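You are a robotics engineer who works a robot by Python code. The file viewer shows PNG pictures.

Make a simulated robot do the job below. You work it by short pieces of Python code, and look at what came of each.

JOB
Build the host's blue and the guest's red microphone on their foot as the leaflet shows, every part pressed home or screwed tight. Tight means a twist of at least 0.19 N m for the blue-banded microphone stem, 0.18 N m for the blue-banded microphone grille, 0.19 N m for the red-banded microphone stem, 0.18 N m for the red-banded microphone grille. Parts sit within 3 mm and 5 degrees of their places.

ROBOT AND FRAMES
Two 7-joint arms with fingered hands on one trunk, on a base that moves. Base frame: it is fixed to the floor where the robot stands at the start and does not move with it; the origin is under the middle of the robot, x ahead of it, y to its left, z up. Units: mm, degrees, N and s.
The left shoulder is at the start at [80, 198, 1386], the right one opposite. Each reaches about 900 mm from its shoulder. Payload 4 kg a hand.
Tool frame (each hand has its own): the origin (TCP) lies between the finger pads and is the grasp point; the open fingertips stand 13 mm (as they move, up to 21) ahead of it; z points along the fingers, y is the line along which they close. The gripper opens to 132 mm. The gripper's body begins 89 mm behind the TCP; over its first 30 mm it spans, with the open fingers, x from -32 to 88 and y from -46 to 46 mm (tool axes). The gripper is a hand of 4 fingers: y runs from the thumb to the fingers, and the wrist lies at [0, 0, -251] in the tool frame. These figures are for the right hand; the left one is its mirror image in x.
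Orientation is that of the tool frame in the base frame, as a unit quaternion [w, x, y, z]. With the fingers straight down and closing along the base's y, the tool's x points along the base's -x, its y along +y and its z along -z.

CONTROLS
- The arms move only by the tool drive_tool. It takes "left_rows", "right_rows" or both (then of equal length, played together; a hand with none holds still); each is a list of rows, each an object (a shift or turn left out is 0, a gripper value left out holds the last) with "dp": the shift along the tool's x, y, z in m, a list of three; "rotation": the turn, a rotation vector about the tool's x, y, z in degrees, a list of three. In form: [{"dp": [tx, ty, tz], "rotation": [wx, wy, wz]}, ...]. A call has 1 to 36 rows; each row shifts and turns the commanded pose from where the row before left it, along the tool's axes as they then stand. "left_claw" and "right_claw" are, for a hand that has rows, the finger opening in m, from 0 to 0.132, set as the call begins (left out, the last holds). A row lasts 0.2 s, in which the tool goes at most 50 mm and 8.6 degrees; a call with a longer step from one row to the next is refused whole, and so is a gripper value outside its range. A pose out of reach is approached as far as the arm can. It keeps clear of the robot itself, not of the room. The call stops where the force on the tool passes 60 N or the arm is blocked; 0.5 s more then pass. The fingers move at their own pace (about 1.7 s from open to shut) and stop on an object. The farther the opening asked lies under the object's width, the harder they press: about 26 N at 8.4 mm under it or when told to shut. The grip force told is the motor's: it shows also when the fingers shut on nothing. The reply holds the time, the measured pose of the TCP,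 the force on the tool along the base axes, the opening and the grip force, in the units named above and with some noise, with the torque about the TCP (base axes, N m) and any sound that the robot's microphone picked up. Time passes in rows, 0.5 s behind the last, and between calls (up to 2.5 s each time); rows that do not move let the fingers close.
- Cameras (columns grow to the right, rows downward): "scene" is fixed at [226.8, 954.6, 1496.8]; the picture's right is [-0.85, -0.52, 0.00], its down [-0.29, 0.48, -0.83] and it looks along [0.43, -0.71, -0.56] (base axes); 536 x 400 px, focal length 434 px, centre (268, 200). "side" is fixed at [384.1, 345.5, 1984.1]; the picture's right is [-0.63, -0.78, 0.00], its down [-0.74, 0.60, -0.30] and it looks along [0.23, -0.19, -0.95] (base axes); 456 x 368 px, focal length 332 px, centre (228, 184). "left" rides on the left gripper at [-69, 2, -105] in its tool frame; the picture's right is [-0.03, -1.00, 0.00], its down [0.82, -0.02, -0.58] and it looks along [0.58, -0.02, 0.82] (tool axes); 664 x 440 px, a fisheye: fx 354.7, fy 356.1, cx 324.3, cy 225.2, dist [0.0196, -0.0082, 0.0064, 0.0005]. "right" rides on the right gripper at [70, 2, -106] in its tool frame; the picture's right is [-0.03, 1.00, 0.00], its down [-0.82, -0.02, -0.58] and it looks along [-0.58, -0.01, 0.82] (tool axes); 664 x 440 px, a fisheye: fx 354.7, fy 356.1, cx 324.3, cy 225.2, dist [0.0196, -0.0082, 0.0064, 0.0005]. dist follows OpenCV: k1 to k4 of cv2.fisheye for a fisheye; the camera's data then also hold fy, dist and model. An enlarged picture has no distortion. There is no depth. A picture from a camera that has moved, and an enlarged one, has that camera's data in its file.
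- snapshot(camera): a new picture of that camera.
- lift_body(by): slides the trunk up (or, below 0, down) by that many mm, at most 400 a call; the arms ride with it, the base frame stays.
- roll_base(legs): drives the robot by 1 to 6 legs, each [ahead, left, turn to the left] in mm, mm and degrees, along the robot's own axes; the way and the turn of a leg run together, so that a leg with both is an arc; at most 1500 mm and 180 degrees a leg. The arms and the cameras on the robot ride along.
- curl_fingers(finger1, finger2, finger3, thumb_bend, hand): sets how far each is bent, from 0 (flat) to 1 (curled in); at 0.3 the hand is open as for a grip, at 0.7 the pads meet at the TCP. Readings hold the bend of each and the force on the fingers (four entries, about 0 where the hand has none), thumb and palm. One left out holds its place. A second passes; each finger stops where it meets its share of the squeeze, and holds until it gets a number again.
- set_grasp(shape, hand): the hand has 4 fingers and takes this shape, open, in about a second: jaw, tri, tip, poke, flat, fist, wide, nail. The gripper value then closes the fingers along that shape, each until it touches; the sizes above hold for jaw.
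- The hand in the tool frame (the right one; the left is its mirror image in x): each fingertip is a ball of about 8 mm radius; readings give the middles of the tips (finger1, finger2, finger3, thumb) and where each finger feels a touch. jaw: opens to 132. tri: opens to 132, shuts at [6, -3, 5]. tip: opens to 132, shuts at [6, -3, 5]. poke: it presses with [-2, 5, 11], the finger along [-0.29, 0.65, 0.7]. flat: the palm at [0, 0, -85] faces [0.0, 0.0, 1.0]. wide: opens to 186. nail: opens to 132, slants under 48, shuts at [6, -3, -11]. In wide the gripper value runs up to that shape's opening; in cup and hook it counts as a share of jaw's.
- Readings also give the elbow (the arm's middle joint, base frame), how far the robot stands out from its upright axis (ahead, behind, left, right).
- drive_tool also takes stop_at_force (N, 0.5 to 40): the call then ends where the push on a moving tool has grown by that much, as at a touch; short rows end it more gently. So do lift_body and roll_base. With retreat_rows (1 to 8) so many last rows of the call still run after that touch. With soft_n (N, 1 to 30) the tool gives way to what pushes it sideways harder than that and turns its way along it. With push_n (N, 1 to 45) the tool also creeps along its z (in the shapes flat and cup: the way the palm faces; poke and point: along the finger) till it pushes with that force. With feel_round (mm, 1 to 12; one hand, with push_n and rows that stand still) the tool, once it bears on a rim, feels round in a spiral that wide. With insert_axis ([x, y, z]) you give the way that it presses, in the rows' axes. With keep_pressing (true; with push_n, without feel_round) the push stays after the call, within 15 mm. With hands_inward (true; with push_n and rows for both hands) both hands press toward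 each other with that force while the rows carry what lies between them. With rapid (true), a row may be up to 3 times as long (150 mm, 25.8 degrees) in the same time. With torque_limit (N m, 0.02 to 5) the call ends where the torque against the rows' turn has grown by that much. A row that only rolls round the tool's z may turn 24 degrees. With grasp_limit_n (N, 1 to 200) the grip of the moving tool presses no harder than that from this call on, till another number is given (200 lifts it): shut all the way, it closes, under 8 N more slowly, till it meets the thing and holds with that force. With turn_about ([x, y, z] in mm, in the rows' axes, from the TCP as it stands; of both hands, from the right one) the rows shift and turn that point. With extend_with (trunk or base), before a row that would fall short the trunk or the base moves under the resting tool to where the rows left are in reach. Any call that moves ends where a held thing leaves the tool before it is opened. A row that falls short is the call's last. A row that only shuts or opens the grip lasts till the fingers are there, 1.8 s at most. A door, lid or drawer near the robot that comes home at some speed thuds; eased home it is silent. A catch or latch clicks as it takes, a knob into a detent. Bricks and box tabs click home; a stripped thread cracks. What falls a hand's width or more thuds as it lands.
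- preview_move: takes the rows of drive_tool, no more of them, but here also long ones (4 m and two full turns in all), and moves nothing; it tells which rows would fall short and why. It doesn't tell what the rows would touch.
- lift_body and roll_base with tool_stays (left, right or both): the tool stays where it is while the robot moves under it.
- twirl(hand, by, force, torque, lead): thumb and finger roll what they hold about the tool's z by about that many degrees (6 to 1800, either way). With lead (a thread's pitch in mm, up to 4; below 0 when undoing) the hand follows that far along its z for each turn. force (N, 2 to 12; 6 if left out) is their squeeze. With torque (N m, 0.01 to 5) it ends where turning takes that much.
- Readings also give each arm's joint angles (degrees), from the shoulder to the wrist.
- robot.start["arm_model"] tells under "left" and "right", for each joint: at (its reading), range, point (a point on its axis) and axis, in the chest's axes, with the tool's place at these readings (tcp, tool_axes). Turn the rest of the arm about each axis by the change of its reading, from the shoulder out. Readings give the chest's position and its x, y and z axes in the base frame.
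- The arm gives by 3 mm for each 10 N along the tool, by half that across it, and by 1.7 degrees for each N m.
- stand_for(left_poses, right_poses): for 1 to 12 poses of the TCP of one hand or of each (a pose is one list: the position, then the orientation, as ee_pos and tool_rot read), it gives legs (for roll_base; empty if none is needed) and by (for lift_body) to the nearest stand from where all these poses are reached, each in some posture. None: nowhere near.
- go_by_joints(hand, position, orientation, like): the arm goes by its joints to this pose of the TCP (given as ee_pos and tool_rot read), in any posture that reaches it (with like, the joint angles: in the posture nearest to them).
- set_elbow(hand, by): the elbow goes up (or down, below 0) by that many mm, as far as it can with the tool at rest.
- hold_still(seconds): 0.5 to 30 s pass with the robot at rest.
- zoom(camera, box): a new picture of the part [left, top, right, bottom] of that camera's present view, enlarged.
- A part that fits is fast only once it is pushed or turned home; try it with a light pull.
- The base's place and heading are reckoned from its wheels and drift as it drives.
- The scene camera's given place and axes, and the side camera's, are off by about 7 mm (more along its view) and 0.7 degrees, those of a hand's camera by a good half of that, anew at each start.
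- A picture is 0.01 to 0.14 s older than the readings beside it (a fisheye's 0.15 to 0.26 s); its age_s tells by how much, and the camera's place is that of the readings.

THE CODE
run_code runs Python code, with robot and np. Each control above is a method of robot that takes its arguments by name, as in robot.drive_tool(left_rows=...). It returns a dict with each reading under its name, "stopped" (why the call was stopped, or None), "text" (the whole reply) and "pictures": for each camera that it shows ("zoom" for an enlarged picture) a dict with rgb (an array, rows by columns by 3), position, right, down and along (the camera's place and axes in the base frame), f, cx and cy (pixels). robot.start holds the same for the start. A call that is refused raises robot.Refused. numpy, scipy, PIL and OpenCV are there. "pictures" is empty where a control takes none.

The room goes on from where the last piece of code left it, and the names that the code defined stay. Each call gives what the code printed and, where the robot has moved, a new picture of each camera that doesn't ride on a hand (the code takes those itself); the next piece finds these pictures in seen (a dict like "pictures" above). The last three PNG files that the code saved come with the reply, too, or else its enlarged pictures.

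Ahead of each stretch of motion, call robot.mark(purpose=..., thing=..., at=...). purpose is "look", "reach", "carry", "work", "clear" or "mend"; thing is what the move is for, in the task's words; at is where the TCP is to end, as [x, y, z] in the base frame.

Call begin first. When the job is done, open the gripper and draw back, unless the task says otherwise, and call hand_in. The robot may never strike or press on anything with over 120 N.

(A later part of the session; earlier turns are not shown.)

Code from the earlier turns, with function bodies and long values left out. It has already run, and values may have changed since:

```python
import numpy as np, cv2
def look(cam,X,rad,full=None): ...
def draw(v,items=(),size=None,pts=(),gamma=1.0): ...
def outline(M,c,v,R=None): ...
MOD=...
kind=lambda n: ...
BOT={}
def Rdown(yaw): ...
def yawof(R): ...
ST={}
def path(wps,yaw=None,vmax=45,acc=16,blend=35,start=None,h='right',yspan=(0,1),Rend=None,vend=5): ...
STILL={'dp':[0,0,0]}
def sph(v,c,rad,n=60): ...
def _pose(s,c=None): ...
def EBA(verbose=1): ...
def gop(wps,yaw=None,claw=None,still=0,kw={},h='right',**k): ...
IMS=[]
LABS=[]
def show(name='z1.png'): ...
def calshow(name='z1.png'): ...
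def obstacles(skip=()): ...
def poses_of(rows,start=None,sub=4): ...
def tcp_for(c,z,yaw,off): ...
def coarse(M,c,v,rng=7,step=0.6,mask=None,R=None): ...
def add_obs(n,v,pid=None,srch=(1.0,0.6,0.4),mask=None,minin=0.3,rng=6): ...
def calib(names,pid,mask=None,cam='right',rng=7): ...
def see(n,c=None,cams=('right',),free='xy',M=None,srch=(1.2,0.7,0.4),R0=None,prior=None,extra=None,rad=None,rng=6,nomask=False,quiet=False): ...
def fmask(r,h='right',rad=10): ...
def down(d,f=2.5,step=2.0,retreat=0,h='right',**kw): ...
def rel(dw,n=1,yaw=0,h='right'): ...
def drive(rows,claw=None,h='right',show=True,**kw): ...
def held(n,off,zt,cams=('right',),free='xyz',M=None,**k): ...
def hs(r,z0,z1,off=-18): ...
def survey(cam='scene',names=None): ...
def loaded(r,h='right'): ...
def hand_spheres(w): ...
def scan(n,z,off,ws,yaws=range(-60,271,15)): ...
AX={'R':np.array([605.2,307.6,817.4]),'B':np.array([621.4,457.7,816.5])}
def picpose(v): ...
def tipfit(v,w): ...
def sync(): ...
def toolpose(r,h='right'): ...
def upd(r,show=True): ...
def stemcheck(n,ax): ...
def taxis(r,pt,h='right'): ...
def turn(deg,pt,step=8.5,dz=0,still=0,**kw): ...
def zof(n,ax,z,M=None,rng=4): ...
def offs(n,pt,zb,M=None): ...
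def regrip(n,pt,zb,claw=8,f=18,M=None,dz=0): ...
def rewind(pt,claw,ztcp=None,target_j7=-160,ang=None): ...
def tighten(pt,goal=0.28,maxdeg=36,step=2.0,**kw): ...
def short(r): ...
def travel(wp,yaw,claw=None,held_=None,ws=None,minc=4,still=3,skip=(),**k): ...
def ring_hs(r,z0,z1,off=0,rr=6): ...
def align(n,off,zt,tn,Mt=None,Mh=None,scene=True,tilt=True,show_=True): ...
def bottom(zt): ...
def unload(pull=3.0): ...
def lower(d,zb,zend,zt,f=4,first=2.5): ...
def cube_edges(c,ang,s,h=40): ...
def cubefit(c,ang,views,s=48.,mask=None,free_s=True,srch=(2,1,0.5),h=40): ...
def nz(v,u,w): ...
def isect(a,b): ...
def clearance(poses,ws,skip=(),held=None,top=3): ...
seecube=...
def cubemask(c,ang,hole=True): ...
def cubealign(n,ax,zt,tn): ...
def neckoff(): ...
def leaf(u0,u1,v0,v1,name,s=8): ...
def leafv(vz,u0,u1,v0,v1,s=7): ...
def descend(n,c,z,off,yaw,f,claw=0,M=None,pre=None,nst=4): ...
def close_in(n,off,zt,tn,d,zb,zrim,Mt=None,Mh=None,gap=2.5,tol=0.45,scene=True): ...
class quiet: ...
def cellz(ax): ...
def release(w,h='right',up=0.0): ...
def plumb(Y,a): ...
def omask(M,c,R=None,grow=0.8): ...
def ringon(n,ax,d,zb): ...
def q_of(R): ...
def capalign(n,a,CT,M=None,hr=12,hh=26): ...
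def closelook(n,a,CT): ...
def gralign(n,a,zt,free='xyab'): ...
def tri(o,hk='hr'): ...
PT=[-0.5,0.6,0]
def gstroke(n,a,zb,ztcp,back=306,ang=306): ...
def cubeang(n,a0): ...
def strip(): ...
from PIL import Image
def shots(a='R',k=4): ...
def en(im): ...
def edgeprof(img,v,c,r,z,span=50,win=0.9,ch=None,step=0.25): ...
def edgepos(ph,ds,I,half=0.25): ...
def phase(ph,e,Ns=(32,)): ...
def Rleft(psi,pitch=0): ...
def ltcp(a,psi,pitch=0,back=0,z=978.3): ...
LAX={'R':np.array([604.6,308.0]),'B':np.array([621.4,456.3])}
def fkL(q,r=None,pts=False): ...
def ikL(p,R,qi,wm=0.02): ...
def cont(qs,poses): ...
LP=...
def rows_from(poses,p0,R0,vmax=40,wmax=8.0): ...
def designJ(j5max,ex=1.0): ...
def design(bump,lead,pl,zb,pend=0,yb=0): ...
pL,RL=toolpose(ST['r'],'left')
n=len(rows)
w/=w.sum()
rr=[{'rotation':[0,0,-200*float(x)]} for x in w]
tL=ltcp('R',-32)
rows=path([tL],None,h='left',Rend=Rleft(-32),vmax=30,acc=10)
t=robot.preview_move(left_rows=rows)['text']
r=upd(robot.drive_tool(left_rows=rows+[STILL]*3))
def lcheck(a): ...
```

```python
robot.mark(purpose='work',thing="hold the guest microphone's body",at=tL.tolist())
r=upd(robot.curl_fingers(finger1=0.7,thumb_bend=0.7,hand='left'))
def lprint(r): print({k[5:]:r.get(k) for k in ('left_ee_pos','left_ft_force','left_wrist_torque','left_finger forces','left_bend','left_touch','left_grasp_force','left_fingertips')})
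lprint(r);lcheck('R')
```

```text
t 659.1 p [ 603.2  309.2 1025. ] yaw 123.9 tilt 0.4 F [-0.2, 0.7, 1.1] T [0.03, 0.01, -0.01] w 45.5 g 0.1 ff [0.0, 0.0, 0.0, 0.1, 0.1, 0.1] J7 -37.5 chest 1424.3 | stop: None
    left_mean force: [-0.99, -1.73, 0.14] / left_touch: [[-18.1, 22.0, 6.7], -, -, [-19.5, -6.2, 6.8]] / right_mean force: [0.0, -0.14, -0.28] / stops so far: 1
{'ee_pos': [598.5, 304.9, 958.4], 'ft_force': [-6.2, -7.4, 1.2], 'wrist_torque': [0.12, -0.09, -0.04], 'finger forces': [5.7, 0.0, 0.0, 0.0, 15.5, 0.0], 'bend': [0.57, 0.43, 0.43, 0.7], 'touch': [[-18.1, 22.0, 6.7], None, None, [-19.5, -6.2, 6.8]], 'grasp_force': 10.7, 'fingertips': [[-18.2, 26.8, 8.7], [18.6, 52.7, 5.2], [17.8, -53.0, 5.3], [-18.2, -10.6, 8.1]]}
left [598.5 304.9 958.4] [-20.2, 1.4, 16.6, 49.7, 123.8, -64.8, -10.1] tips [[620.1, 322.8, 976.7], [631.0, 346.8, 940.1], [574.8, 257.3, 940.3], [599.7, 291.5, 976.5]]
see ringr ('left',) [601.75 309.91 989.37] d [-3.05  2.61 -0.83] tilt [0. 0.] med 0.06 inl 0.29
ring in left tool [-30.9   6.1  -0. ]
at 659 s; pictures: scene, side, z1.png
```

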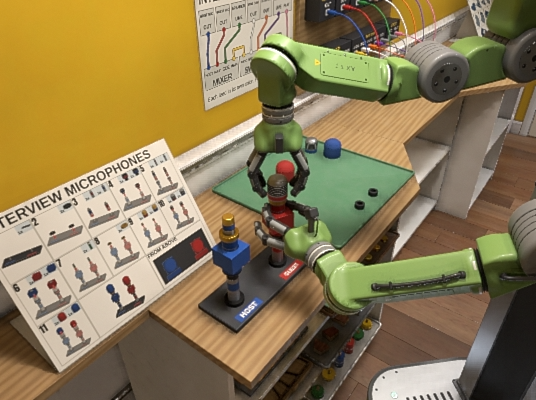

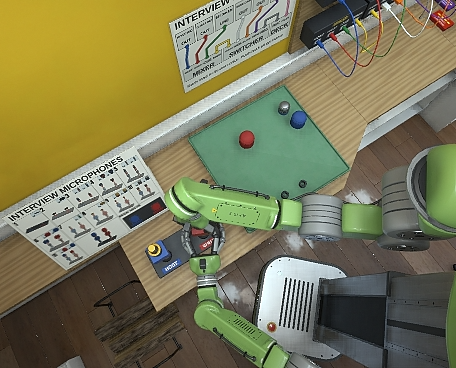

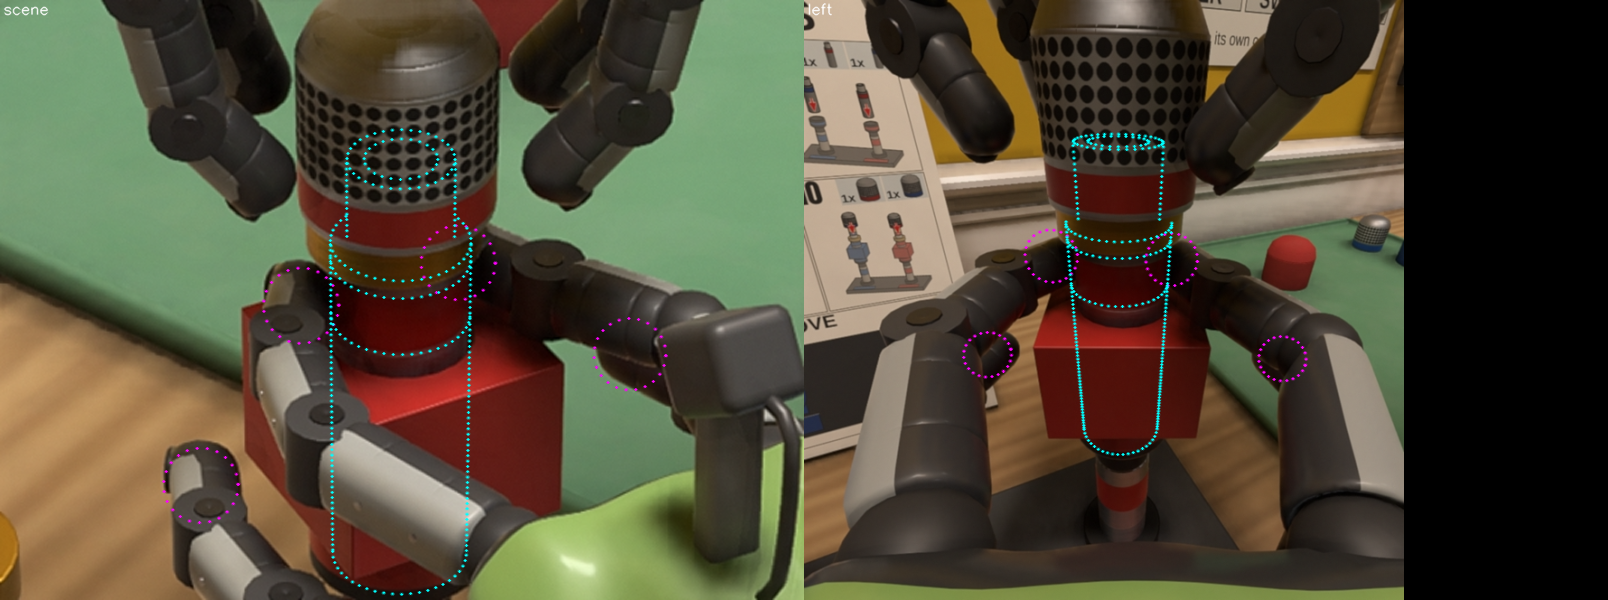

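```python
r=upd(robot.drive_tool(left_rows=[{'dp':[0,-0.002,0]}]*2+[STILL]*2))
lprint(r)
```

```text
t 660.0 p [ 605.3  307.8 1025.3] yaw 124.0 tilt 0.4 F [0.0, 0.1, -0.4] T [0.03, 0.01, 0.0] w 45.5 g 0.1 ff [0.1, 0.0, 0.0, 0.0, 0.0, 0.0] J7 -37.5 chest 1423.9 | stop: None
    left_mean force: [-1.95, -10.54, 1.86] / left_touch: [[-18.1, 24.2, 7.2], -, -, [-18.9, -2.2, 5.4]] / right_mean force: [0.03, 0.08, 0.0] / left joints allow a turn about the tool's z of: [160.0, -190.0] / stops so far: 1
{'ee_pos': [597.7, 301.9, 957.7], 'ft_force': [-0.9, -11.0, 2.0], 'wrist_torque': [0.14, -0.03, 0.01], 'finger forces': [7.6, 0.0, 0.0, 0.0, 18.3, 0.0], 'bend': [0.56, 0.43, 0.43, 0.69], 'touch': [[-18.1, 24.2, 7.2], None, None, [-18.9, -2.2, 5.4]], 'grasp_force': 12.9, 'fingertips': [[-18.4, 28.9, 9.6], [18.6, 52.7, 5.2], [17.8, -53.0, 5.3], [-17.9, -8.4, 4.7]]}
at 660 s; pictures: scene, side
```

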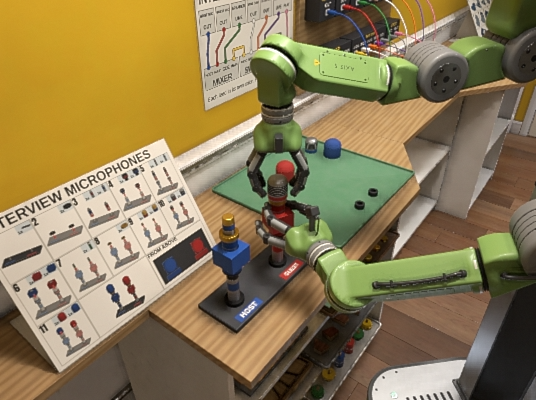

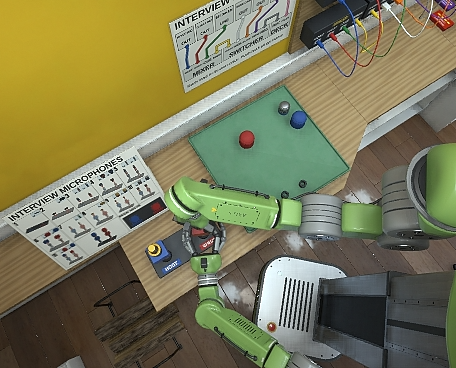

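```python
r=upd(robot.drive_tool(left_rows=[{'dp':[0,0.0023,0]}]*2+[STILL]*5,left_claw=0.01,grasp_limit_n=26))
lprint(r);lcheck('R')
```

```text
t 661.7 p [ 604.8  308.  1024.8] yaw 123.9 tilt 0.4 F [-0.3, 0.0, 0.7] T [0.0, 0.01, 0.03] w 45.5 g 0.1 ff [0.0, 0.0, 0.0, 0.0, 0.0, 0.0] J7 -37.5 chest 1424.3 | stop: None
    left_mean force: [1.86, -5.15, -0.18] / left_touch: [[-18.1, 16.6, 5.4], [17.9, 29.1, 4.8], [17.5, -22.3, 5.2], [-18.4, -9.9, 2.5]] / right_mean force: [0.3, -0.02, 0.15] / left joints allow a turn about the tool's z of: [160.0, -190.0] / stops so far: 1
{'ee_pos': [602.4, 305.2, 959.5], 'ft_force': [5.4, -5.8, -0.2], 'wrist_torque': [0.14, 0.11, 0.01], 'finger forces': [25.6, 24.6, 24.2, 0.0, 28.6, 0.0], 'bend': [0.62, 0.55, 0.58, 0.68], 'touch': [[-18.1, 16.6, 5.4], [17.9, 29.1, 4.8], [17.5, -22.3, 5.2], [-18.4, -9.9, 2.5]], 'grasp_force': 26.1, 'fingertips': [[-17.2, 21.0, 6.8], [18.8, 33.9, 3.9], [18.9, -27.1, 4.6], [-17.8, -13.2, 6.3]]}
left [602.4 305.2 959.5] [-20.3, 1.7, 16.8, 49.7, 123.3, -64.1, -9.7] tips [[619.4, 319.3, 976.7], [623.5, 332.1, 940.9], [591.9, 280.0, 940.4], [600.9, 290.5, 977.2]]
see ringr ('left',) [599.29 310.69 990.22] d [-5.51  3.39  0.02] tilt [0. 0.] med 0.08 inl 0.28
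ring in left tool [-30.6   3.2  -5.9]
at 662 s; pictures: scene, side, z1.png
```

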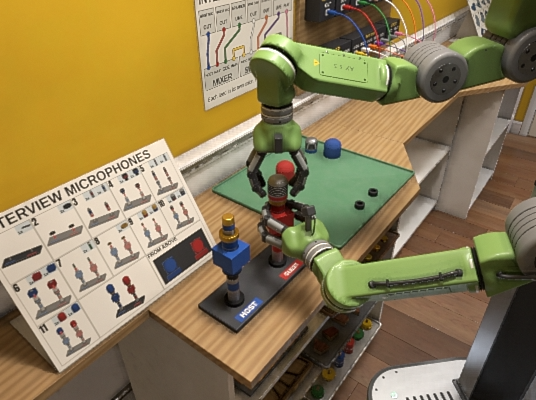

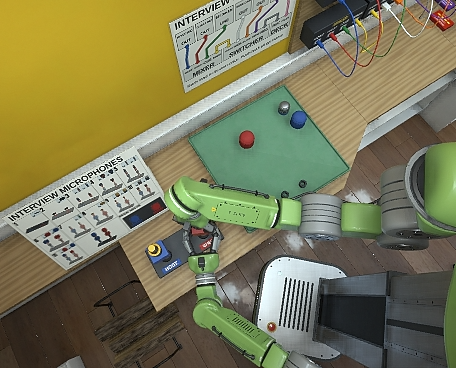

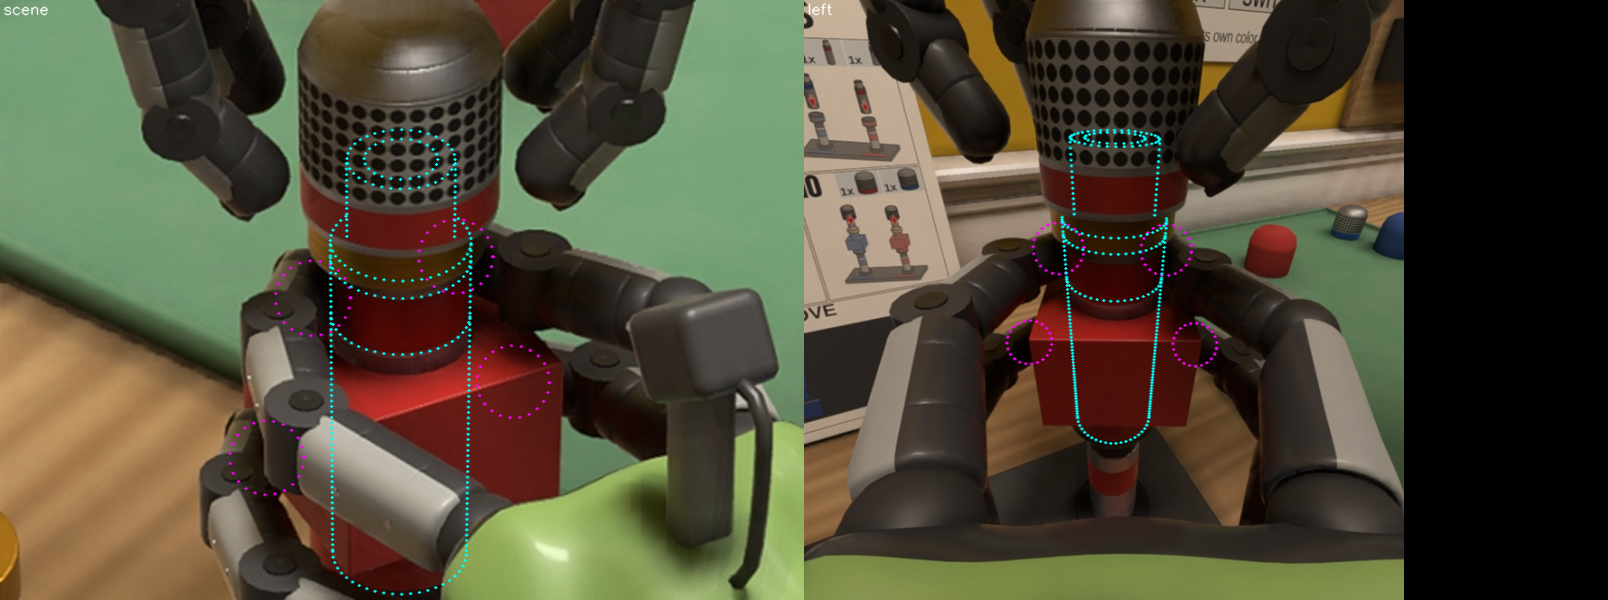

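```python
IMS.clear();LABS.clear()
def grgrip(n,a,zb,lrow=None):
    r=ST['r'];p,R=toolpose(r);c0=p+R@[PT[0],PT[1],0];c0[2]=zb
    c,_,_=see(n,c0,('right',),'xy',rng=3);e=R.T@(c-c0);print('   off',e.round(2))
    if np.hypot(e[0],e[1])>3.5: show();raise RuntimeError('far off')
    kw={'left_rows':[lrow]+[STILL]*4} if lrow else {}
    return drive([{'dp':[e[0]*.7/1000,e[1]*.7/1000,0]}]+[STILL]*4,claw=6,grasp_limit_n=None or 22,**kw)
robot.mark(purpose='work',thing='screw the red-banded grille tight',at=[604.8,307.8,1025])
r=grgrip('grR','R',1000.3,{'dp':[0,0,0.002]});lprint(r)
s0=shots(k=2)
r=tighten(PT,goal=0.24,maxdeg=45,step=1.5);lprint(r)
print([taxis(upd(robot.hold_still(seconds=0.5),False),PT) for _ in range(2)],ST['r']['left_wrist_torque'])
```

```text
see grR ('right',) [ 602.14  309.92 1000.3 ] d [-1.86  1.81  0.  ] tilt [0. 0.] med 0.06 inl 0.64
   off [-2.54  0.53  0.  ]
t 663.7 p [ 603.6  310.6 1024. ] yaw 124.1 tilt 0.5 F [3.0, -2.4, -2.1] T [-0.05, -0.06, 0.12] w 21.5 g 22.9 ff [19.2, 18.3, 15.7, 0.0, 21.1, 0.0] J7 -37.3 chest 1424.9 | stop: None
    left_mean force: [0.55, -6.46, 0.57] / left_touch: [[-17.9, 16.2, 5.3], [17.2, 28.8, 4.5], [18.4, -23.2, 5.4], [-18.4, -10.1, 2.5]] / right_mean force: [0.81, 0.3, 0.03] / right_touch: [[15.5, 15.2, 3.7], [-15.9, 12.4, 4.0], [-14.5, -14.5, 3.8], [16.7, -13.9, 5.6]] / left joints allow a turn about the tool's z of: [160.0, -190.0] / right joints allow a turn about the tool's z of: [230.0, -140.0] / stops so far: 1
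{'ee_pos': [602.7, 305.2, 959.4], 'ft_force': [-1.6, -6.0, 1.6], 'wrist_torque': [0.11, 0.08, -0.03], 'finger forces': [21.9, 21.1, 21.1, 0.0, 25.0, 0.0], 'bend': [0.62, 0.55, 0.58, 0.68], 'touch': [[-17.9, 16.2, 5.3], [17.2, 28.8, 4.5], [18.4, -23.2, 5.4], [-18.4, -10.1, 2.5]], 'grasp_force': 22.2, 'fingertips': [[-18.8, 19.7, 6.9], [18.8, 33.9, 3.9], [18.9, -27.1, 4.6], [-17.8, -13.2, 6.3]]}
    torque now [0.109, 0.099]
t 665.8 p [ 603.6  309.5 1022.6] yaw 121.9 tilt 0.2 F [1.2, -2.3, 0.5] T [-0.06, -0.02, 0.1] w 21.5 g 22.3 ff [21.0, 19.0, 16.7, 0.1, 21.4, 0.0] J7 -35.2 chest 1425.0 | stop: stopped in row 4 (right hand): the torque grew by the amount asked; the commanded pose is now the measured one
    left_touch: [[-17.8, 16.1, 4.2], [18.4, 29.2, 4.2], [18.4, -23.0, 5.1], [-17.2, -10.3, 1.6]] / right_touch: [[14.7, 15.4, 5.1], [-15.5, 12.9, 3.9], [-13.9, -14.6, 4.3], [17.2, -13.6, 5.0]] / right joints allow a turn about the tool's z of: [230.0, -140.0] / stops so far: 1 / stopped in row 4 (right hand): the torque grew by the amount asked; the commanded pose is now the measured one
    axis torque 0.098
    turned 2.2
{'ee_pos': [602.8, 304.9, 959.5], 'ft_force': [0.5, -2.8, 0.1], 'wrist_torque': [0.12, 0.14, -0.04], 'finger forces': [22.9, 22.2, 20.9, 0.1, 23.3, 0.0], 'bend': [0.62, 0.55, 0.58, 0.68], 'touch': [[-17.8, 16.1, 4.2], [18.4, 29.2, 4.2], [18.4, -23.0, 5.1], [-17.2, -10.3, 1.6]], 'grasp_force': 22.2, 'fingertips': [[-18.8, 19.7, 6.9], [18.2, 33.7, 4.6], [18.9, -27.1, 4.6], [-17.8, -13.2, 6.3]]}
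[0.098, 0.118] [0.13, 0.12, -0.03]
at 667 s; pictures: scene, side, 2003_zoom.png, 2005_zoom.png, 2007_zoom.png
```

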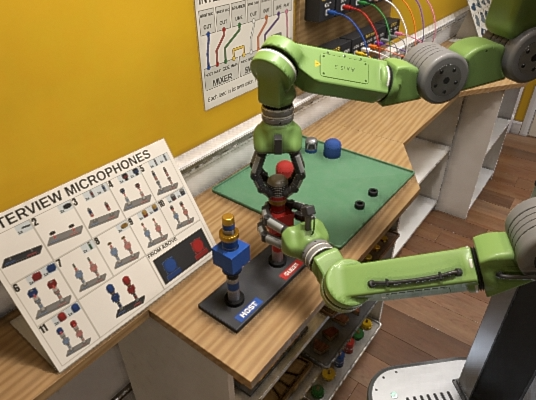

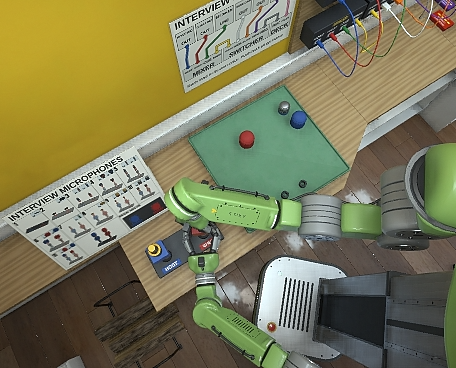

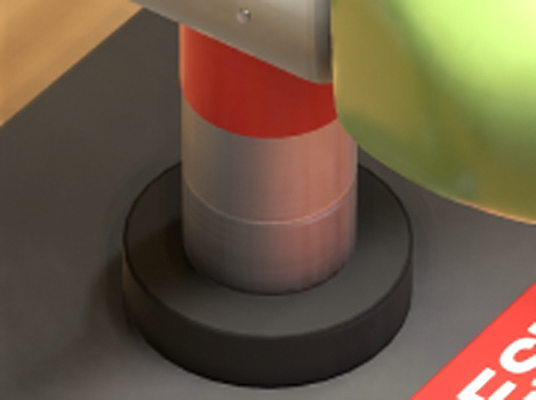

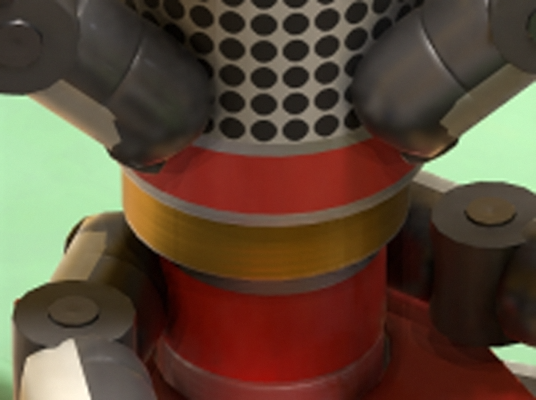

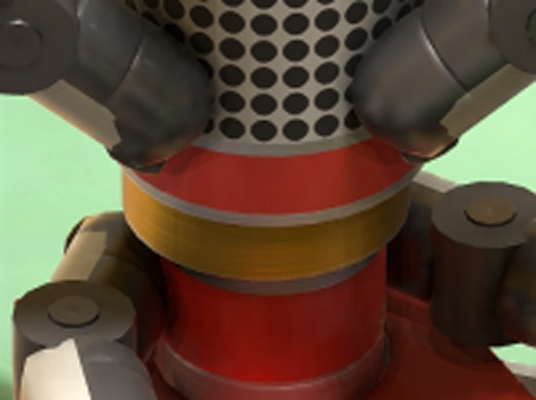

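```python
def creep(goal=0.25,steps=6,deg=2.5):
    for i in range(steps):
        r=drive([{'rotation':[0,0,deg/3]}]*3,show=False,torque_limit=0.25)
        t1=taxis(r,PT);r2=upd(robot.hold_still(seconds=0.5),False);t2=taxis(r2,PT)
        print('yaw',round(yawof(toolpose(r)[1]),1),'torque',t1,t2,'left Tz',r2['left_wrist_torque'][2],'F',r2['right_mean force'],r['stopped'],r.get('heard'),r2.get('heard'))
        if (t1+t2)/2>=goal: return True
creep()
s1=shots(k=2)
```

```text
yaw 119.7 torque 0.099 0.089 left Tz -0.07 F [2.31, -1.44, 0.05] None None None
yaw 117.2 torque 0.149 0.15 left Tz -0.05 F [3.11, -1.19, 0.24] None None None
yaw 114.8 torque 0.219 0.158 left Tz -0.14 F [0.77, -2.9, 0.04] None None None
yaw 112.3 torque 0.259 0.189 left Tz -0.17 F [-1.32, -0.8, -0.37] None None None
yaw 109.7 torque 0.23 0.229 left Tz -0.22 F [2.25, -1.63, 0.14] None None None
yaw 107.4 torque 0.278 0.268 left Tz -0.25 F [1.03, -3.28, 0.21] None None None
at 676 s; pictures: scene, side, 2058_zoom.png, 2060_zoom.png, 2062_zoom.png
```

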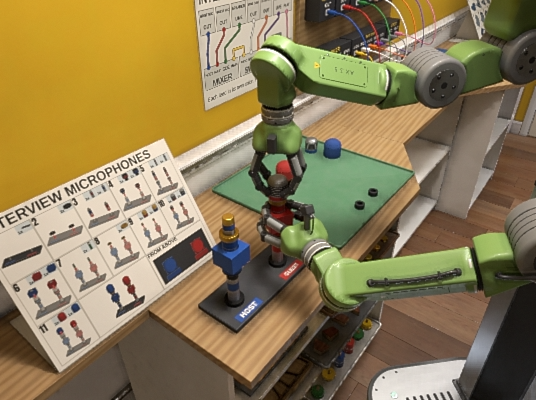

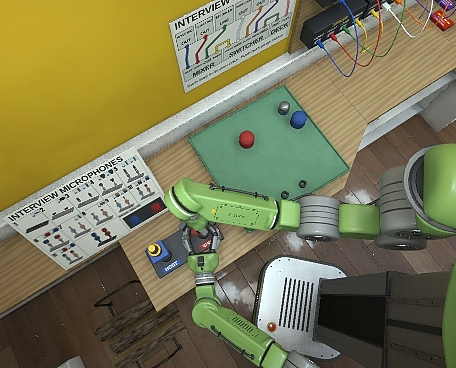

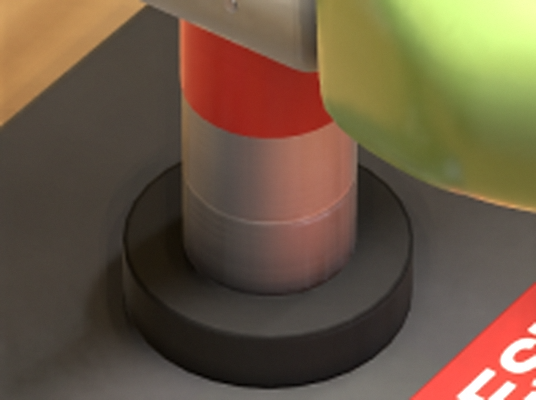

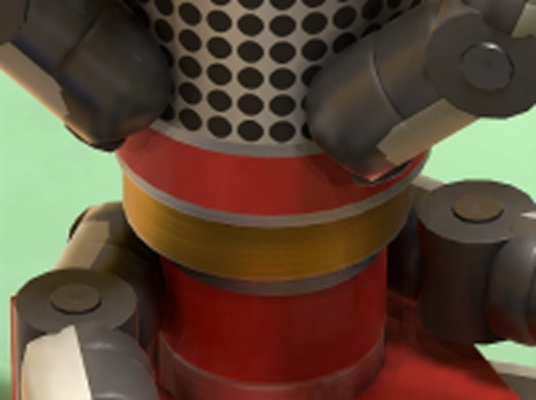

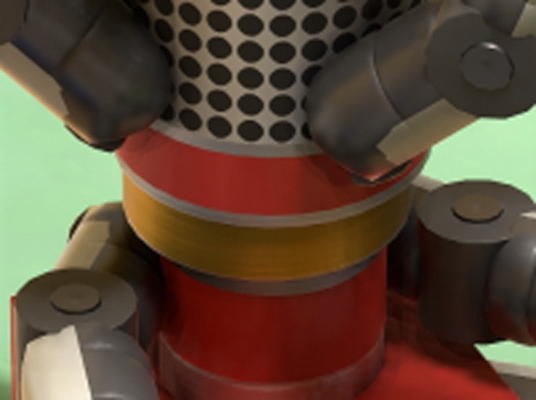

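```python
robot.mark(purpose='clear',thing='red-banded grille',at=[604.8,307.8,1090])
r=release(50);BOT['grr']=np.r_[AX['R'][:2],1000.3]
robot.mark(purpose='mend',thing='turn the red cube back square to the foot',at=ltcp('R',-8).tolist())
r=upd(robot.drive_tool(left_rows=[{'dp':[0,0.0015,-0.001]}]+[STILL]*3,left_claw=0.046));lprint(r)
print('left yaw',np.degrees(np.arctan2(*toolpose(r,'left')[1][[1,0],2])))
IMS.clear();LABS.clear()
for cams in (('scene',),('left',),('right',)):
    try: seecube('cuber',BOT['cuber'],58,cams=cams)
    except Exception as e: print(cams,e)
show()
```

```text
t 678.6 p [ 603.2  310.6 1024.3] yaw 107.0 tilt 0.4 F [-0.5, 0.2, -0.3] T [-0.02, 0.03, 0.01] w 51.1 g 0.1 ff [0.0, 0.0, 0.1, 0.0, 0.1, 0.0] J7 -22.5 chest 1422.0 | stop: None
    left_mean force: [3.83, -2.75, 0.2] / left_touch: [[-17.7, 15.4, 3.5], [18.8, 29.0, 4.8], [17.6, -23.2, 4.1], [-18.0, -10.2, 1.8]] / right_mean force: [0.01, -0.82, 0.41] / right joints allow a turn about the tool's z of: [210.0, -150.0] / stops so far: 1
t 679.9 p [ 602.8  312.3 1023.7] yaw 107.0 tilt 0.4 F [-0.9, -0.5, -0.2] T [0.01, 0.01, 0.01] w 51.1 g 0.0 ff [0.1, 0.0, 0.0, 0.1, 0.0, 0.0] J7 -22.5 chest 1422.6 | stop: None
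    left_mean force: [0.84, -1.54, -0.05] / right_mean force: [0.25, 0.01, 0.02] / left joints allow a turn about the tool's z of: [160.0, -190.0] / stops so far: 1
{'ee_pos': [603.1, 308.8, 959.5], 'ft_force': [-0.7, 0.2, 0.7], 'wrist_torque': [0.01, -0.01, -0.02], 'finger forces': [0.0, 0.0, 0.1, 0.0, 0.0, 0.0], 'bend': [0.55, 0.48, 0.5, 0.54], 'touch': None, 'grasp_force': 0.0, 'fingertips': [[-18.5, 31.6, 4.7], [18.3, 44.4, 4.9], [17.2, -40.8, 5.8], [-18.9, -34.3, 5.2]]}
left yaw -31.945250858600044
cube cuber hole [604.09 309.66 926.2 ] 0.67 edges [604.2  309.87 926.2 ] angle 60.35 med 0.05
cube cuber hole [611.35 303.95 926.2 ] 0.53 edges [610.87 302.26 926.2 ] angle 59.78 med 0.02
cube cuber hole [604.97 310.82 926.2 ] 0.28 edges [604.29 310.31 926.2 ] angle 59.87 med 0.01
at 680 s; pictures: scene, side, z1.png
```

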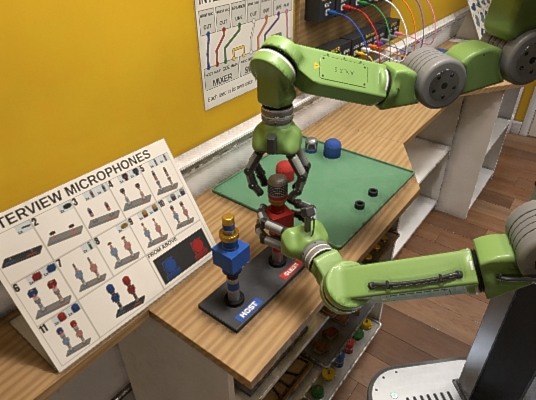

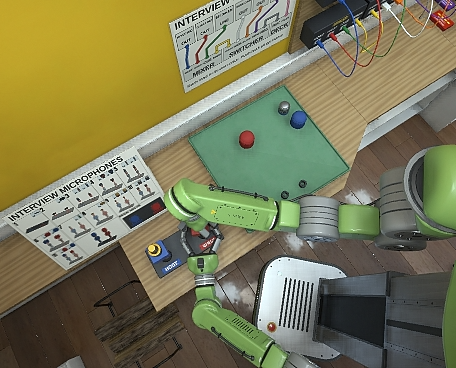

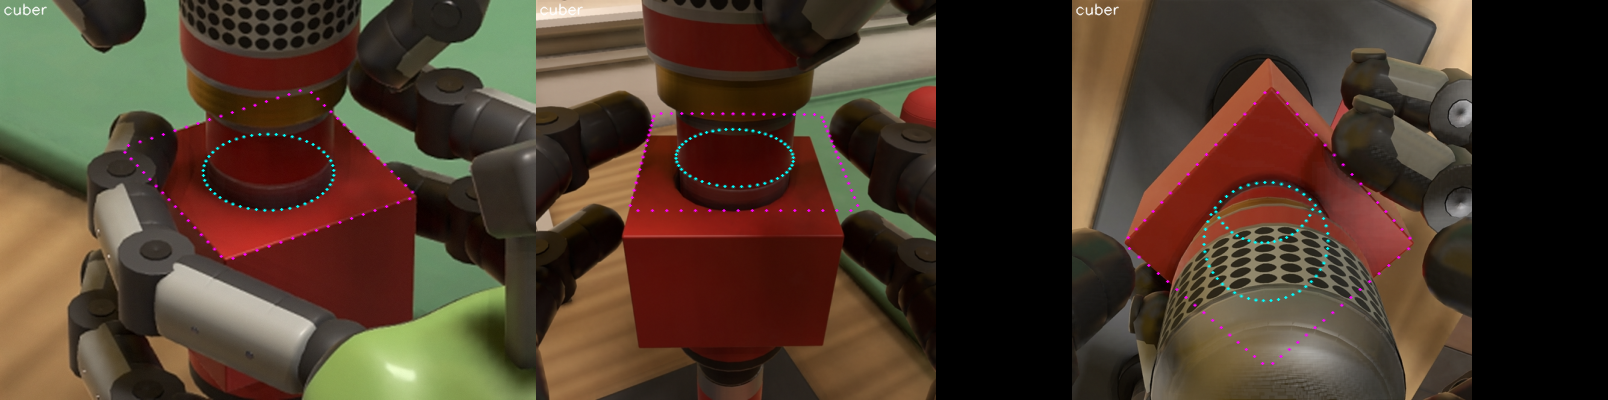

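```python
r=upd(robot.curl_fingers(finger2=0.565,finger3=0.555,hand='left'));lprint(r)
```

```text
t 681.5 p [ 602.9  312.5 1023.6] yaw 107.0 tilt 0.4 F [0.6, -0.4, 0.2] T [-0.01, 0.06, -0.01] w 51.1 g 0.0 ff [0.0, 0.0, 0.0, 0.0, 0.0, 0.1] J7 -22.5 chest 1423.4 | stop: None
    left_mean force: [0.76, 0.9, -0.03] / left_touch: [-, [18.5, 25.3, 6.0], [18.8, -26.9, 4.8], -] / right_mean force: [0.09, 0.02, 0.01] / stops so far: 1
{'ee_pos': [605.1, 309.6, 959.4], 'ft_force': [1.9, 2.1, -0.7], 'wrist_torque': [0.01, -0.04, -0.01], 'finger forces': [0.1, 4.4, 1.8, 0.0, 0.1, 0.0], 'bend': [0.56, 0.56, 0.55, 0.56], 'touch': [None, [18.5, 25.3, 6.0], [18.8, -26.9, 4.8], None], 'grasp_force': 3.3, 'fingertips': [[-17.6, 30.7, 5.3], [18.0, 30.3, 6.2], [17.5, -32.5, 6.5], [-18.1, -31.4, 5.4]]}
at 682 s; pictures: scene, side
```

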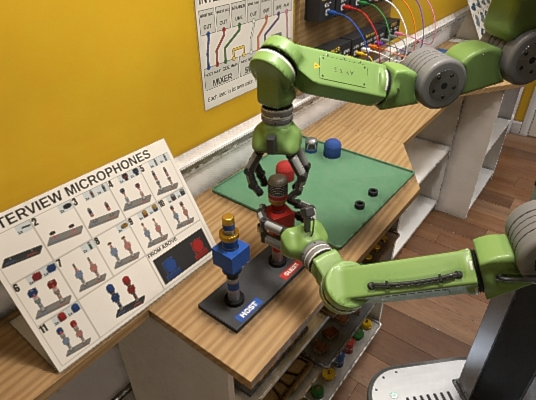

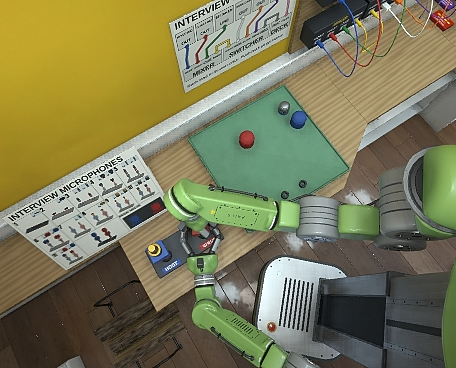

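```python
w=np.array([1,2,3,3,3,3,2,1.]);w/=w.sum()
rows=[{'rotation':[-23.5*float(x),0,0]} for x in w]
t=robot.preview_move(left_rows=rows)['text'];print(t[:200])
assert t.startswith('every')
r=upd(robot.drive_tool(left_rows=rows+[STILL]*2,turn_about=[0,-1.2,1.5]));lprint(r);print(r['left_joint angles'])
IMS.clear();LABS.clear()
for cams in (('scene',),('right',)):
    try: seecube('cuber',BOT['cuber'],83,cams=cams)
    except Exception as e: print(cams,e)
show()
```

```text
every row is in reach
left fingertips at the last pose, as now bent (base frame): [[613.0, 339.0, 978.0], [612.0, 339.0, 942.0], [604.0, 276.0, 941.0], [603.0, 278.0, 977.0]]
t 683.6 p [ 602.9  312.6 1023.7] yaw 107.0 tilt 0.4 F [1.3, -0.1, 1.1] T [-0.01, 0.01, 0.0] w 51.1 g 0.2 ff [0.0, 0.1, 0.0, 0.0, 0.0, 0.0] J7 -22.5 chest 1423.4 | stop: None
    left_mean force: [1.27, 2.63, 0.11] / left_touch: [-, [18.8, 26.4, 4.5], [18.8, -26.2, 6.0], -] / right_mean force: [0.21, -0.2, 0.06] / left joints allow a turn about the tool's z of: [120.0, -230.0] / stops so far: 1
{'ee_pos': [603.4, 309.8, 959.0], 'ft_force': [1.1, 1.4, -0.2], 'wrist_torque': [0.07, -0.03, 0.0], 'finger forces': [0.0, 3.9, 1.7, 0.0, 0.0, 0.0], 'bend': [0.56, 0.56, 0.55, 0.56], 'touch': [None, [18.8, 26.4, 4.5], [18.8, -26.2, 6.0], None], 'grasp_force': 2.6, 'fingertips': [[-17.6, 30.7, 5.3], [17.9, 31.5, 5.5], [17.5, -32.5, 6.5], [-18.1, -31.4, 5.4]]}
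[-34.8, -8.0, 13.6, 66.0, 148.2, -26.1, -47.8]
cube cuber hole [603.49 307.79 926.2 ] 0.59 edges [603.5  308.03 926.2 ] angle 82.6 med 0.03
cube cuber hole [603.13 308.11 926.2 ] 0.51 edges [603.49 308.   926.2 ] angle 83.79 med 0.11
at 684 s; pictures: scene, side, z1.png
```

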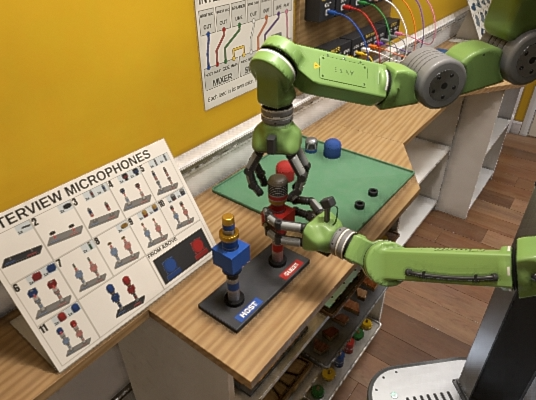

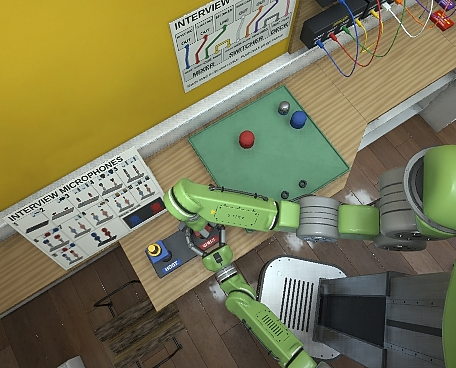

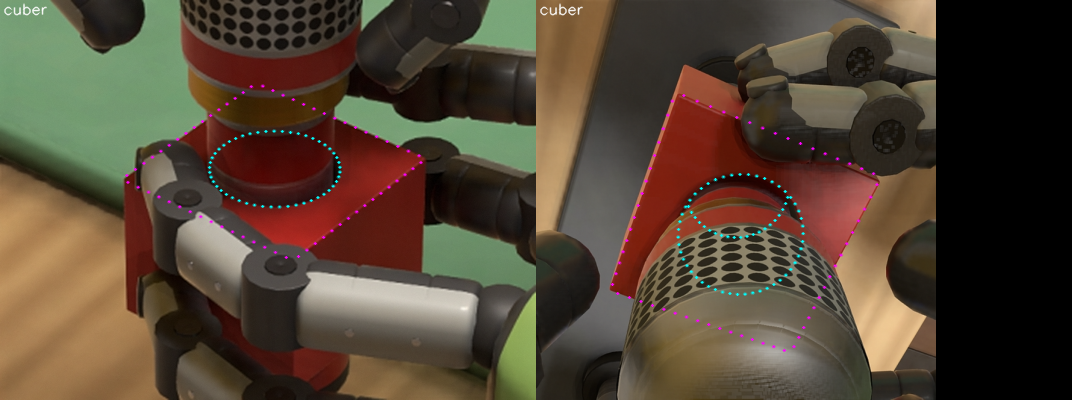

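```python
IMS.clear();LABS.clear()
c,_,_=see('grB',BOT['grB']-[2.3,-1.4,0],cams=('scene','side'));see('foamB',cams=('scene','side'));show()
scan('grB',835,0,[48],range(-30,241,15))
p=toolpose(ST['r'])[0]
for Y in (100,130):
  for ze in (905,835):
    wp=[[p[0],p[1],1082],[700,200,1075],[770,-20,1000],[799,-238.5,905]]+([[799,-238.5,835]] if ze<900 else [])
    rows=path(wp,Y,blend=30,yspan=(0.1,0.9),vmax=36)
    print(Y,ze,len(rows),robot.preview_move(right_rows=rows)['text'].split('\n')[0][:250],clearance(poses_of(rows),[50],top=3,skip=['grB']))
```

```text
see grB ('scene', 'side') [ 797.65 -237.32  807.5 ] d [-0.05  0.08  0.  ] tilt [0. 0.] med 0.06 inl 0.43
see foamB ('scene', 'side') [ 723.61 -245.34  807.51] d [0.01 0.06 0.  ] tilt [0. 0.] med 0.05 inl 0.6
grB 0 -30:6 -15:17 0:26 15:22 30:13 45:2 60:-6 75:-9 90:-5 105:-7 120:-9 135:-4 150:6 165:17 180:21 195:22 210:13 225:2 240:-6
100 905 22 every row is in reach [('grr', 4.1), ('patchbox', 12.4), ('capr', 13.8)]
100 835 24 every row is in reach [('foamB', -6.3), ('grr', 4.1), ('patchbox', 12.4)]
130 905 22 every row is in reach [('grr', 4.1), ('patchbox', 7.8), ('capr', 13.8)]
130 835 24 every row is in reach [('foamB', -7.3), ('grr', 4.1), ('patchbox', 7.8)]
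at 684 s; pictures: scene, side, z1.png
```

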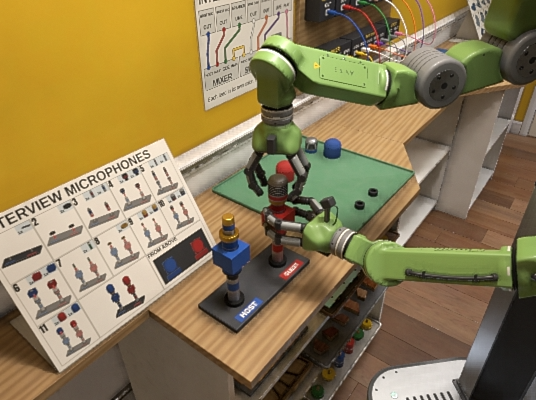

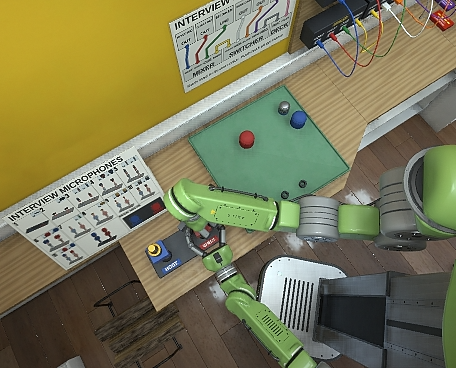

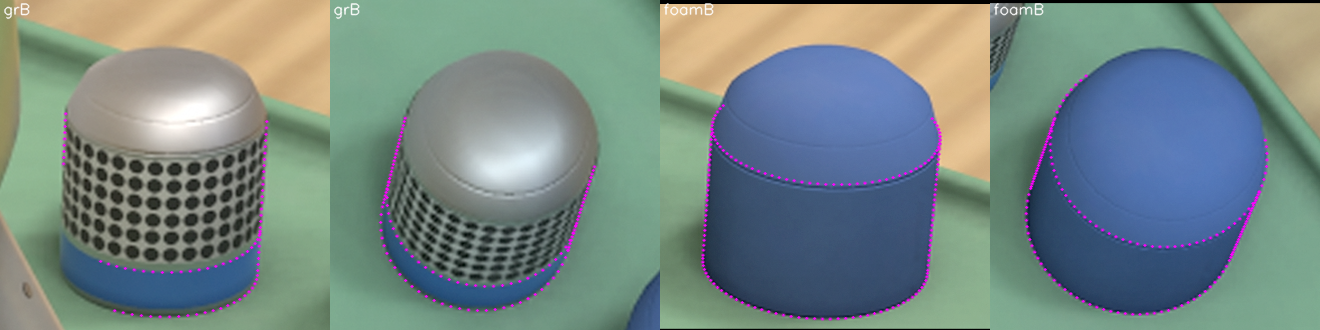

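```python
BOT['grB']=np.array([799.5,-238.5,807.5])
robot.mark(purpose='reach',thing='blue-banded grille',at=[799.5,-238.5,835])
p=toolpose(ST['r'])[0];pL,RL=toolpose(ST['r'],'left')
wp=[[p[0],p[1],1085],[700,200,1078],[765,-20,1000],[798,-238,905]]
rr=path(wp,4,blend=30,yspan=(0.12,0.92),vmax=36)
print(clearance(poses_of(rr),[50],top=4,skip=['grB']))
lw=[pL-RL[:,2]*112,ltcp('B',-6.4,0,115)]
lr=[STILL]*3+path(lw,None,h='left',Rend=Rleft(-6.4),blend=25,vmax=28,acc=10)
n=max(len(rr),len(lr));rr=rr+[STILL]*(n-len(rr));lr=lr+[STILL]*(n-len(lr))
t=robot.preview_move(left_rows=lr,right_rows=rr)['text'];print(n,t);assert t.startswith('every')
r=upd(robot.drive_tool(left_rows=lr+[STILL]*3,right_rows=rr+[STILL]*3,left_claw=0.09));lprint(r);print(r['left_joint angles'])
c,_,_=see('grB',rng=6);seecube('cuber',BOT['cuber'],83,cams=('scene',));zof('grr','R',1000.3);show()
```

```text
[('grr', 4.1), ('capr', 13.8), ('ringr', 14.9), ('bodyr', 15.0)]
22 every row is in reach
left fingertips at the last pose, as now bent (base frame): [[510.0, 499.0, 978.0], [510.0, 500.0, 942.0], [504.0, 435.0, 942.0], [503.0, 437.0, 978.0]]
right fingertips at the last pose, as now bent (base frame): [[777.0, -208.0, 900.0], [813.0, -206.0, 900.0], [817.0, -272.0, 901.0], [781.0, -274.0, 900.0]]
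t 689.3 p [ 798.1 -240.9  905.3] yaw 3.8 tilt 0.5 F [-0.4, 0.3, 0.2] T [0.03, -0.03, 0.02] w 51.0 g 0.1 ff [0.0, 0.1, 0.0, 0.1, 0.0, 0.0] J7 26.4 chest 1422.1 | stop: None
    left_mean force: [-0.11, -0.01, -0.15] / right_mean force: [0.18, 0.09, -0.13] / left joints allow a turn about the tool's z of: [160.0, -190.0] / right joints allow a turn about the tool's z of: [140.0, -200.0] / stops so far: 1
{'ee_pos': [501.9, 468.2, 959.1], 'ft_force': [0.0, -0.8, 0.2], 'wrist_torque': [-0.02, -0.01, -0.01], 'finger forces': [0.1, 0.0, 0.0, 0.0, 0.0, 0.0], 'bend': [0.43, 0.43, 0.43, 0.44], 'touch': None, 'grasp_force': 0.1, 'fingertips': [[-17.6, 53.1, 4.6], [18.3, 52.8, 6.3], [17.1, -53.3, 4.5], [-18.2, -52.7, 4.9]]}
[1.7, -16.4, 19.3, 67.7, 122.6, -60.0, -9.1]
see grB ('right',) [ 800.48 -238.9   807.5 ] d [ 0.98 -0.4   0.  ] tilt [0. 0.] med 0.05 inl 0.7
cube cuber hole [603.51 307.95 926.2 ] 0.55 edges [603.44 307.99 926.2 ] angle 82.98 med 0.06
    z of grr 1002.65 inl 0.62
at 689 s; pictures: scene, side, z1.png
```

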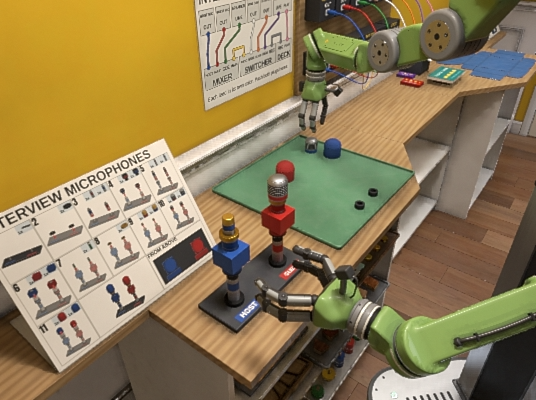

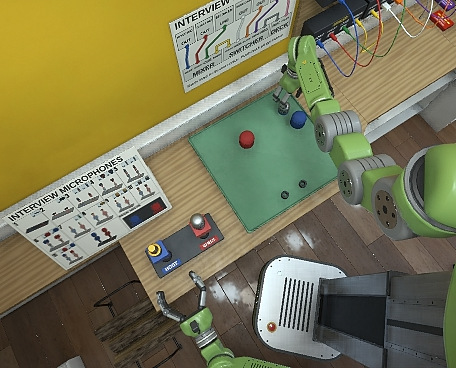

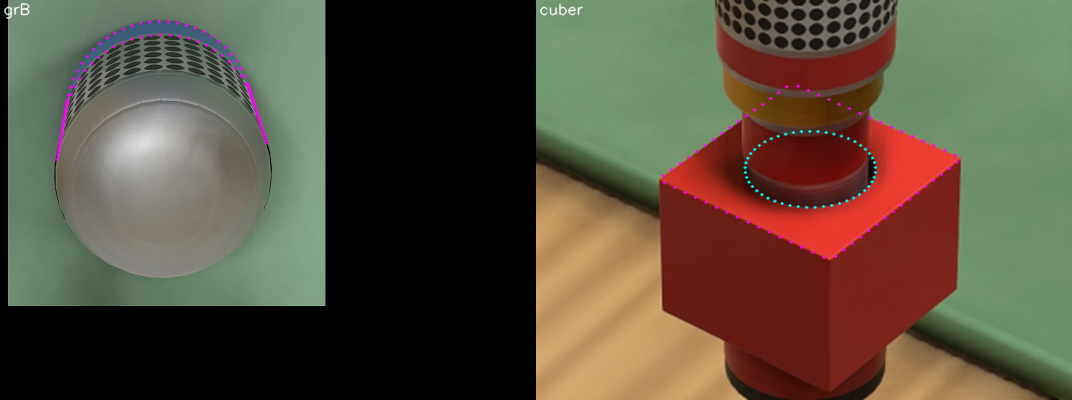

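```python
BOT['grB']=c.copy()
print(clearance([(tcp_for(c,835+dz,4,0),Rdown(4)) for dz in(0,20,40)],[51],skip=['grB'],top=3))
zt=descend('grB',c,835.3,0,4,18,claw=10,nst=4);print(zt)
r=ST['r'];print(r['right_finger forces'],r.get('right_touch'),r['right_joint angles'],r['left_ee_pos'])
t,c2,R2=held('grB',0,zt,free='xyab',rng=3,prior=[5,5,2,2]);show()
```

```text
[('foamB', 29.4), ('patchbox', 32.5), ('wall', 69.8)]
NOT MOVED: right hand would fall short: row 6 (row 6: the arm is stretched; short by 4.0 mm and 0.0 degrees; the last pose is in reach with the trunk moved by -150.0 mm; with extend_with the robot looks for a place from which the rows are in reach)
right fingertips at the last pose, as now bent (base frame): [[779.0, -206.0, 831.0], [815.0, -204.0, 830.0], [819.0, -270.0, 830.0], [784.0, -272.0, 831.0]]
Traceback (most recent call last):
  File "code184", line 4, in <module>
    zt=descend('grB',c,835.3,0,4,18,claw=10,nst=4);print(zt)
  File "code102", line 3, in descend
    r=gop([[t[0],t[1],p[2]-0.3*(p[2]-z)],t],yaw,claw=pre,still=3,blend=4,vmax=25,acc=10)
  File "code22", line 4, in gop
    print('NOT MOVED:',t);raise RuntimeError('reach')
                          ^^^^^^^^^^^^^^^^^^^^^^^^^^^
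RuntimeError: reach
at 689 s; pictures: scene, side
```

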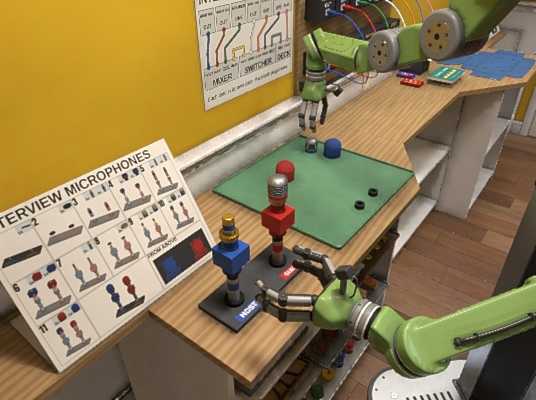

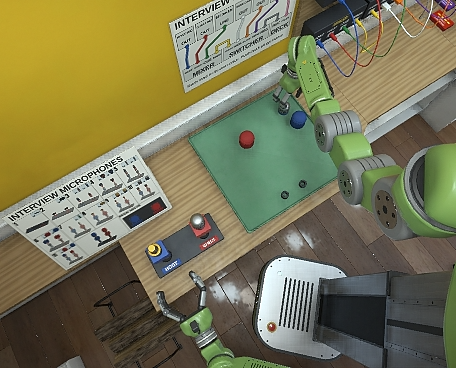

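```python
r=upd(robot.lift_body(by=-38))
zt=descend('grB',c,835.3,0,4,18,claw=10,nst=4);print(zt)
r=ST['r'];print(r['right_finger forces'],r.get('right_touch'),r['right_joint angles'],r['left_ee_pos'])
t,c2,R2=held('grB',0,zt,free='xyab',rng=3,prior=[5,5,2,2]);show()
```

```text
t 690.4 p [ 797.9 -241.2  867.8] yaw 3.9 tilt 0.4 F [0.0, 0.8, -0.1] T [0.0, 0.02, -0.01] w 51.0 g 0.1 ff [0.0, 0.0, 0.0, 0.0, 0.0, 0.0] J7 26.8 chest 1388.0 | stop: None
    stops so far: 1
t 691.9 p [ 800.3 -238.6  834.8] yaw 3.8 tilt 0.1 F [0.1, -0.1, -0.2] T [-0.01, 0.01, 0.01] w 51.0 g 0.1 ff [0.0, 0.0, 0.0, 0.0, 0.0, 0.1] J7 31.2 chest 1388.0 | stop: None
    left_mean force: [0.3, 0.12, 0.13] / right_mean force: [0.03, 0.21, 0.06] / right joints allow a turn about the tool's z of: [140.0, -200.0] / stops so far: 1
    off [ 0.35 -1.06]
t 693.3 p [ 800.  -240.5  835.6] yaw 3.9 tilt 0.1 F [0.5, -0.4, -0.3] T [0.05, 0.04, 0.02] w 24.1 g 12.6 ff [12.0, 10.5, 11.7, 0.0, 11.4, 0.0] J7 31.1 chest 1388.1 | stop: None
    left_mean force: [-0.13, 0.1, -0.09] / right_mean force: [-0.04, 0.18, 0.34] / right_touch: [[15.6, 14.1, 3.8], [-14.2, 13.5, 4.0], [-15.3, -13.1, 4.4], [15.3, -13.7, 4.3]] / right joints allow a turn about the tool's z of: [140.0, -200.0] / stops so far: 1
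28.05034284422038
[12.0, 10.5, 11.7, 0.0, 11.4, 0.0] [[15.6, 14.1, 3.8], [-14.2, 13.5, 4.0], [-15.3, -13.1, 4.4], [15.3, -13.7, 4.3]] [67.1, 40.9, 10.6, 27.0, 151.9, 93.9, 31.1] [500.6, 469.3, 922.1]
see grB ('right',) [ 800.21 -240.27  807.5 ] d [0.32 0.28 0.  ] tilt [0.4 0.1] med 0.04 inl 0.3
   in tool [-0.34  0.26 28.05] axis [ 0.001 -0.007 -1.   ]
at 693 s; pictures: scene, side, z1.png
```

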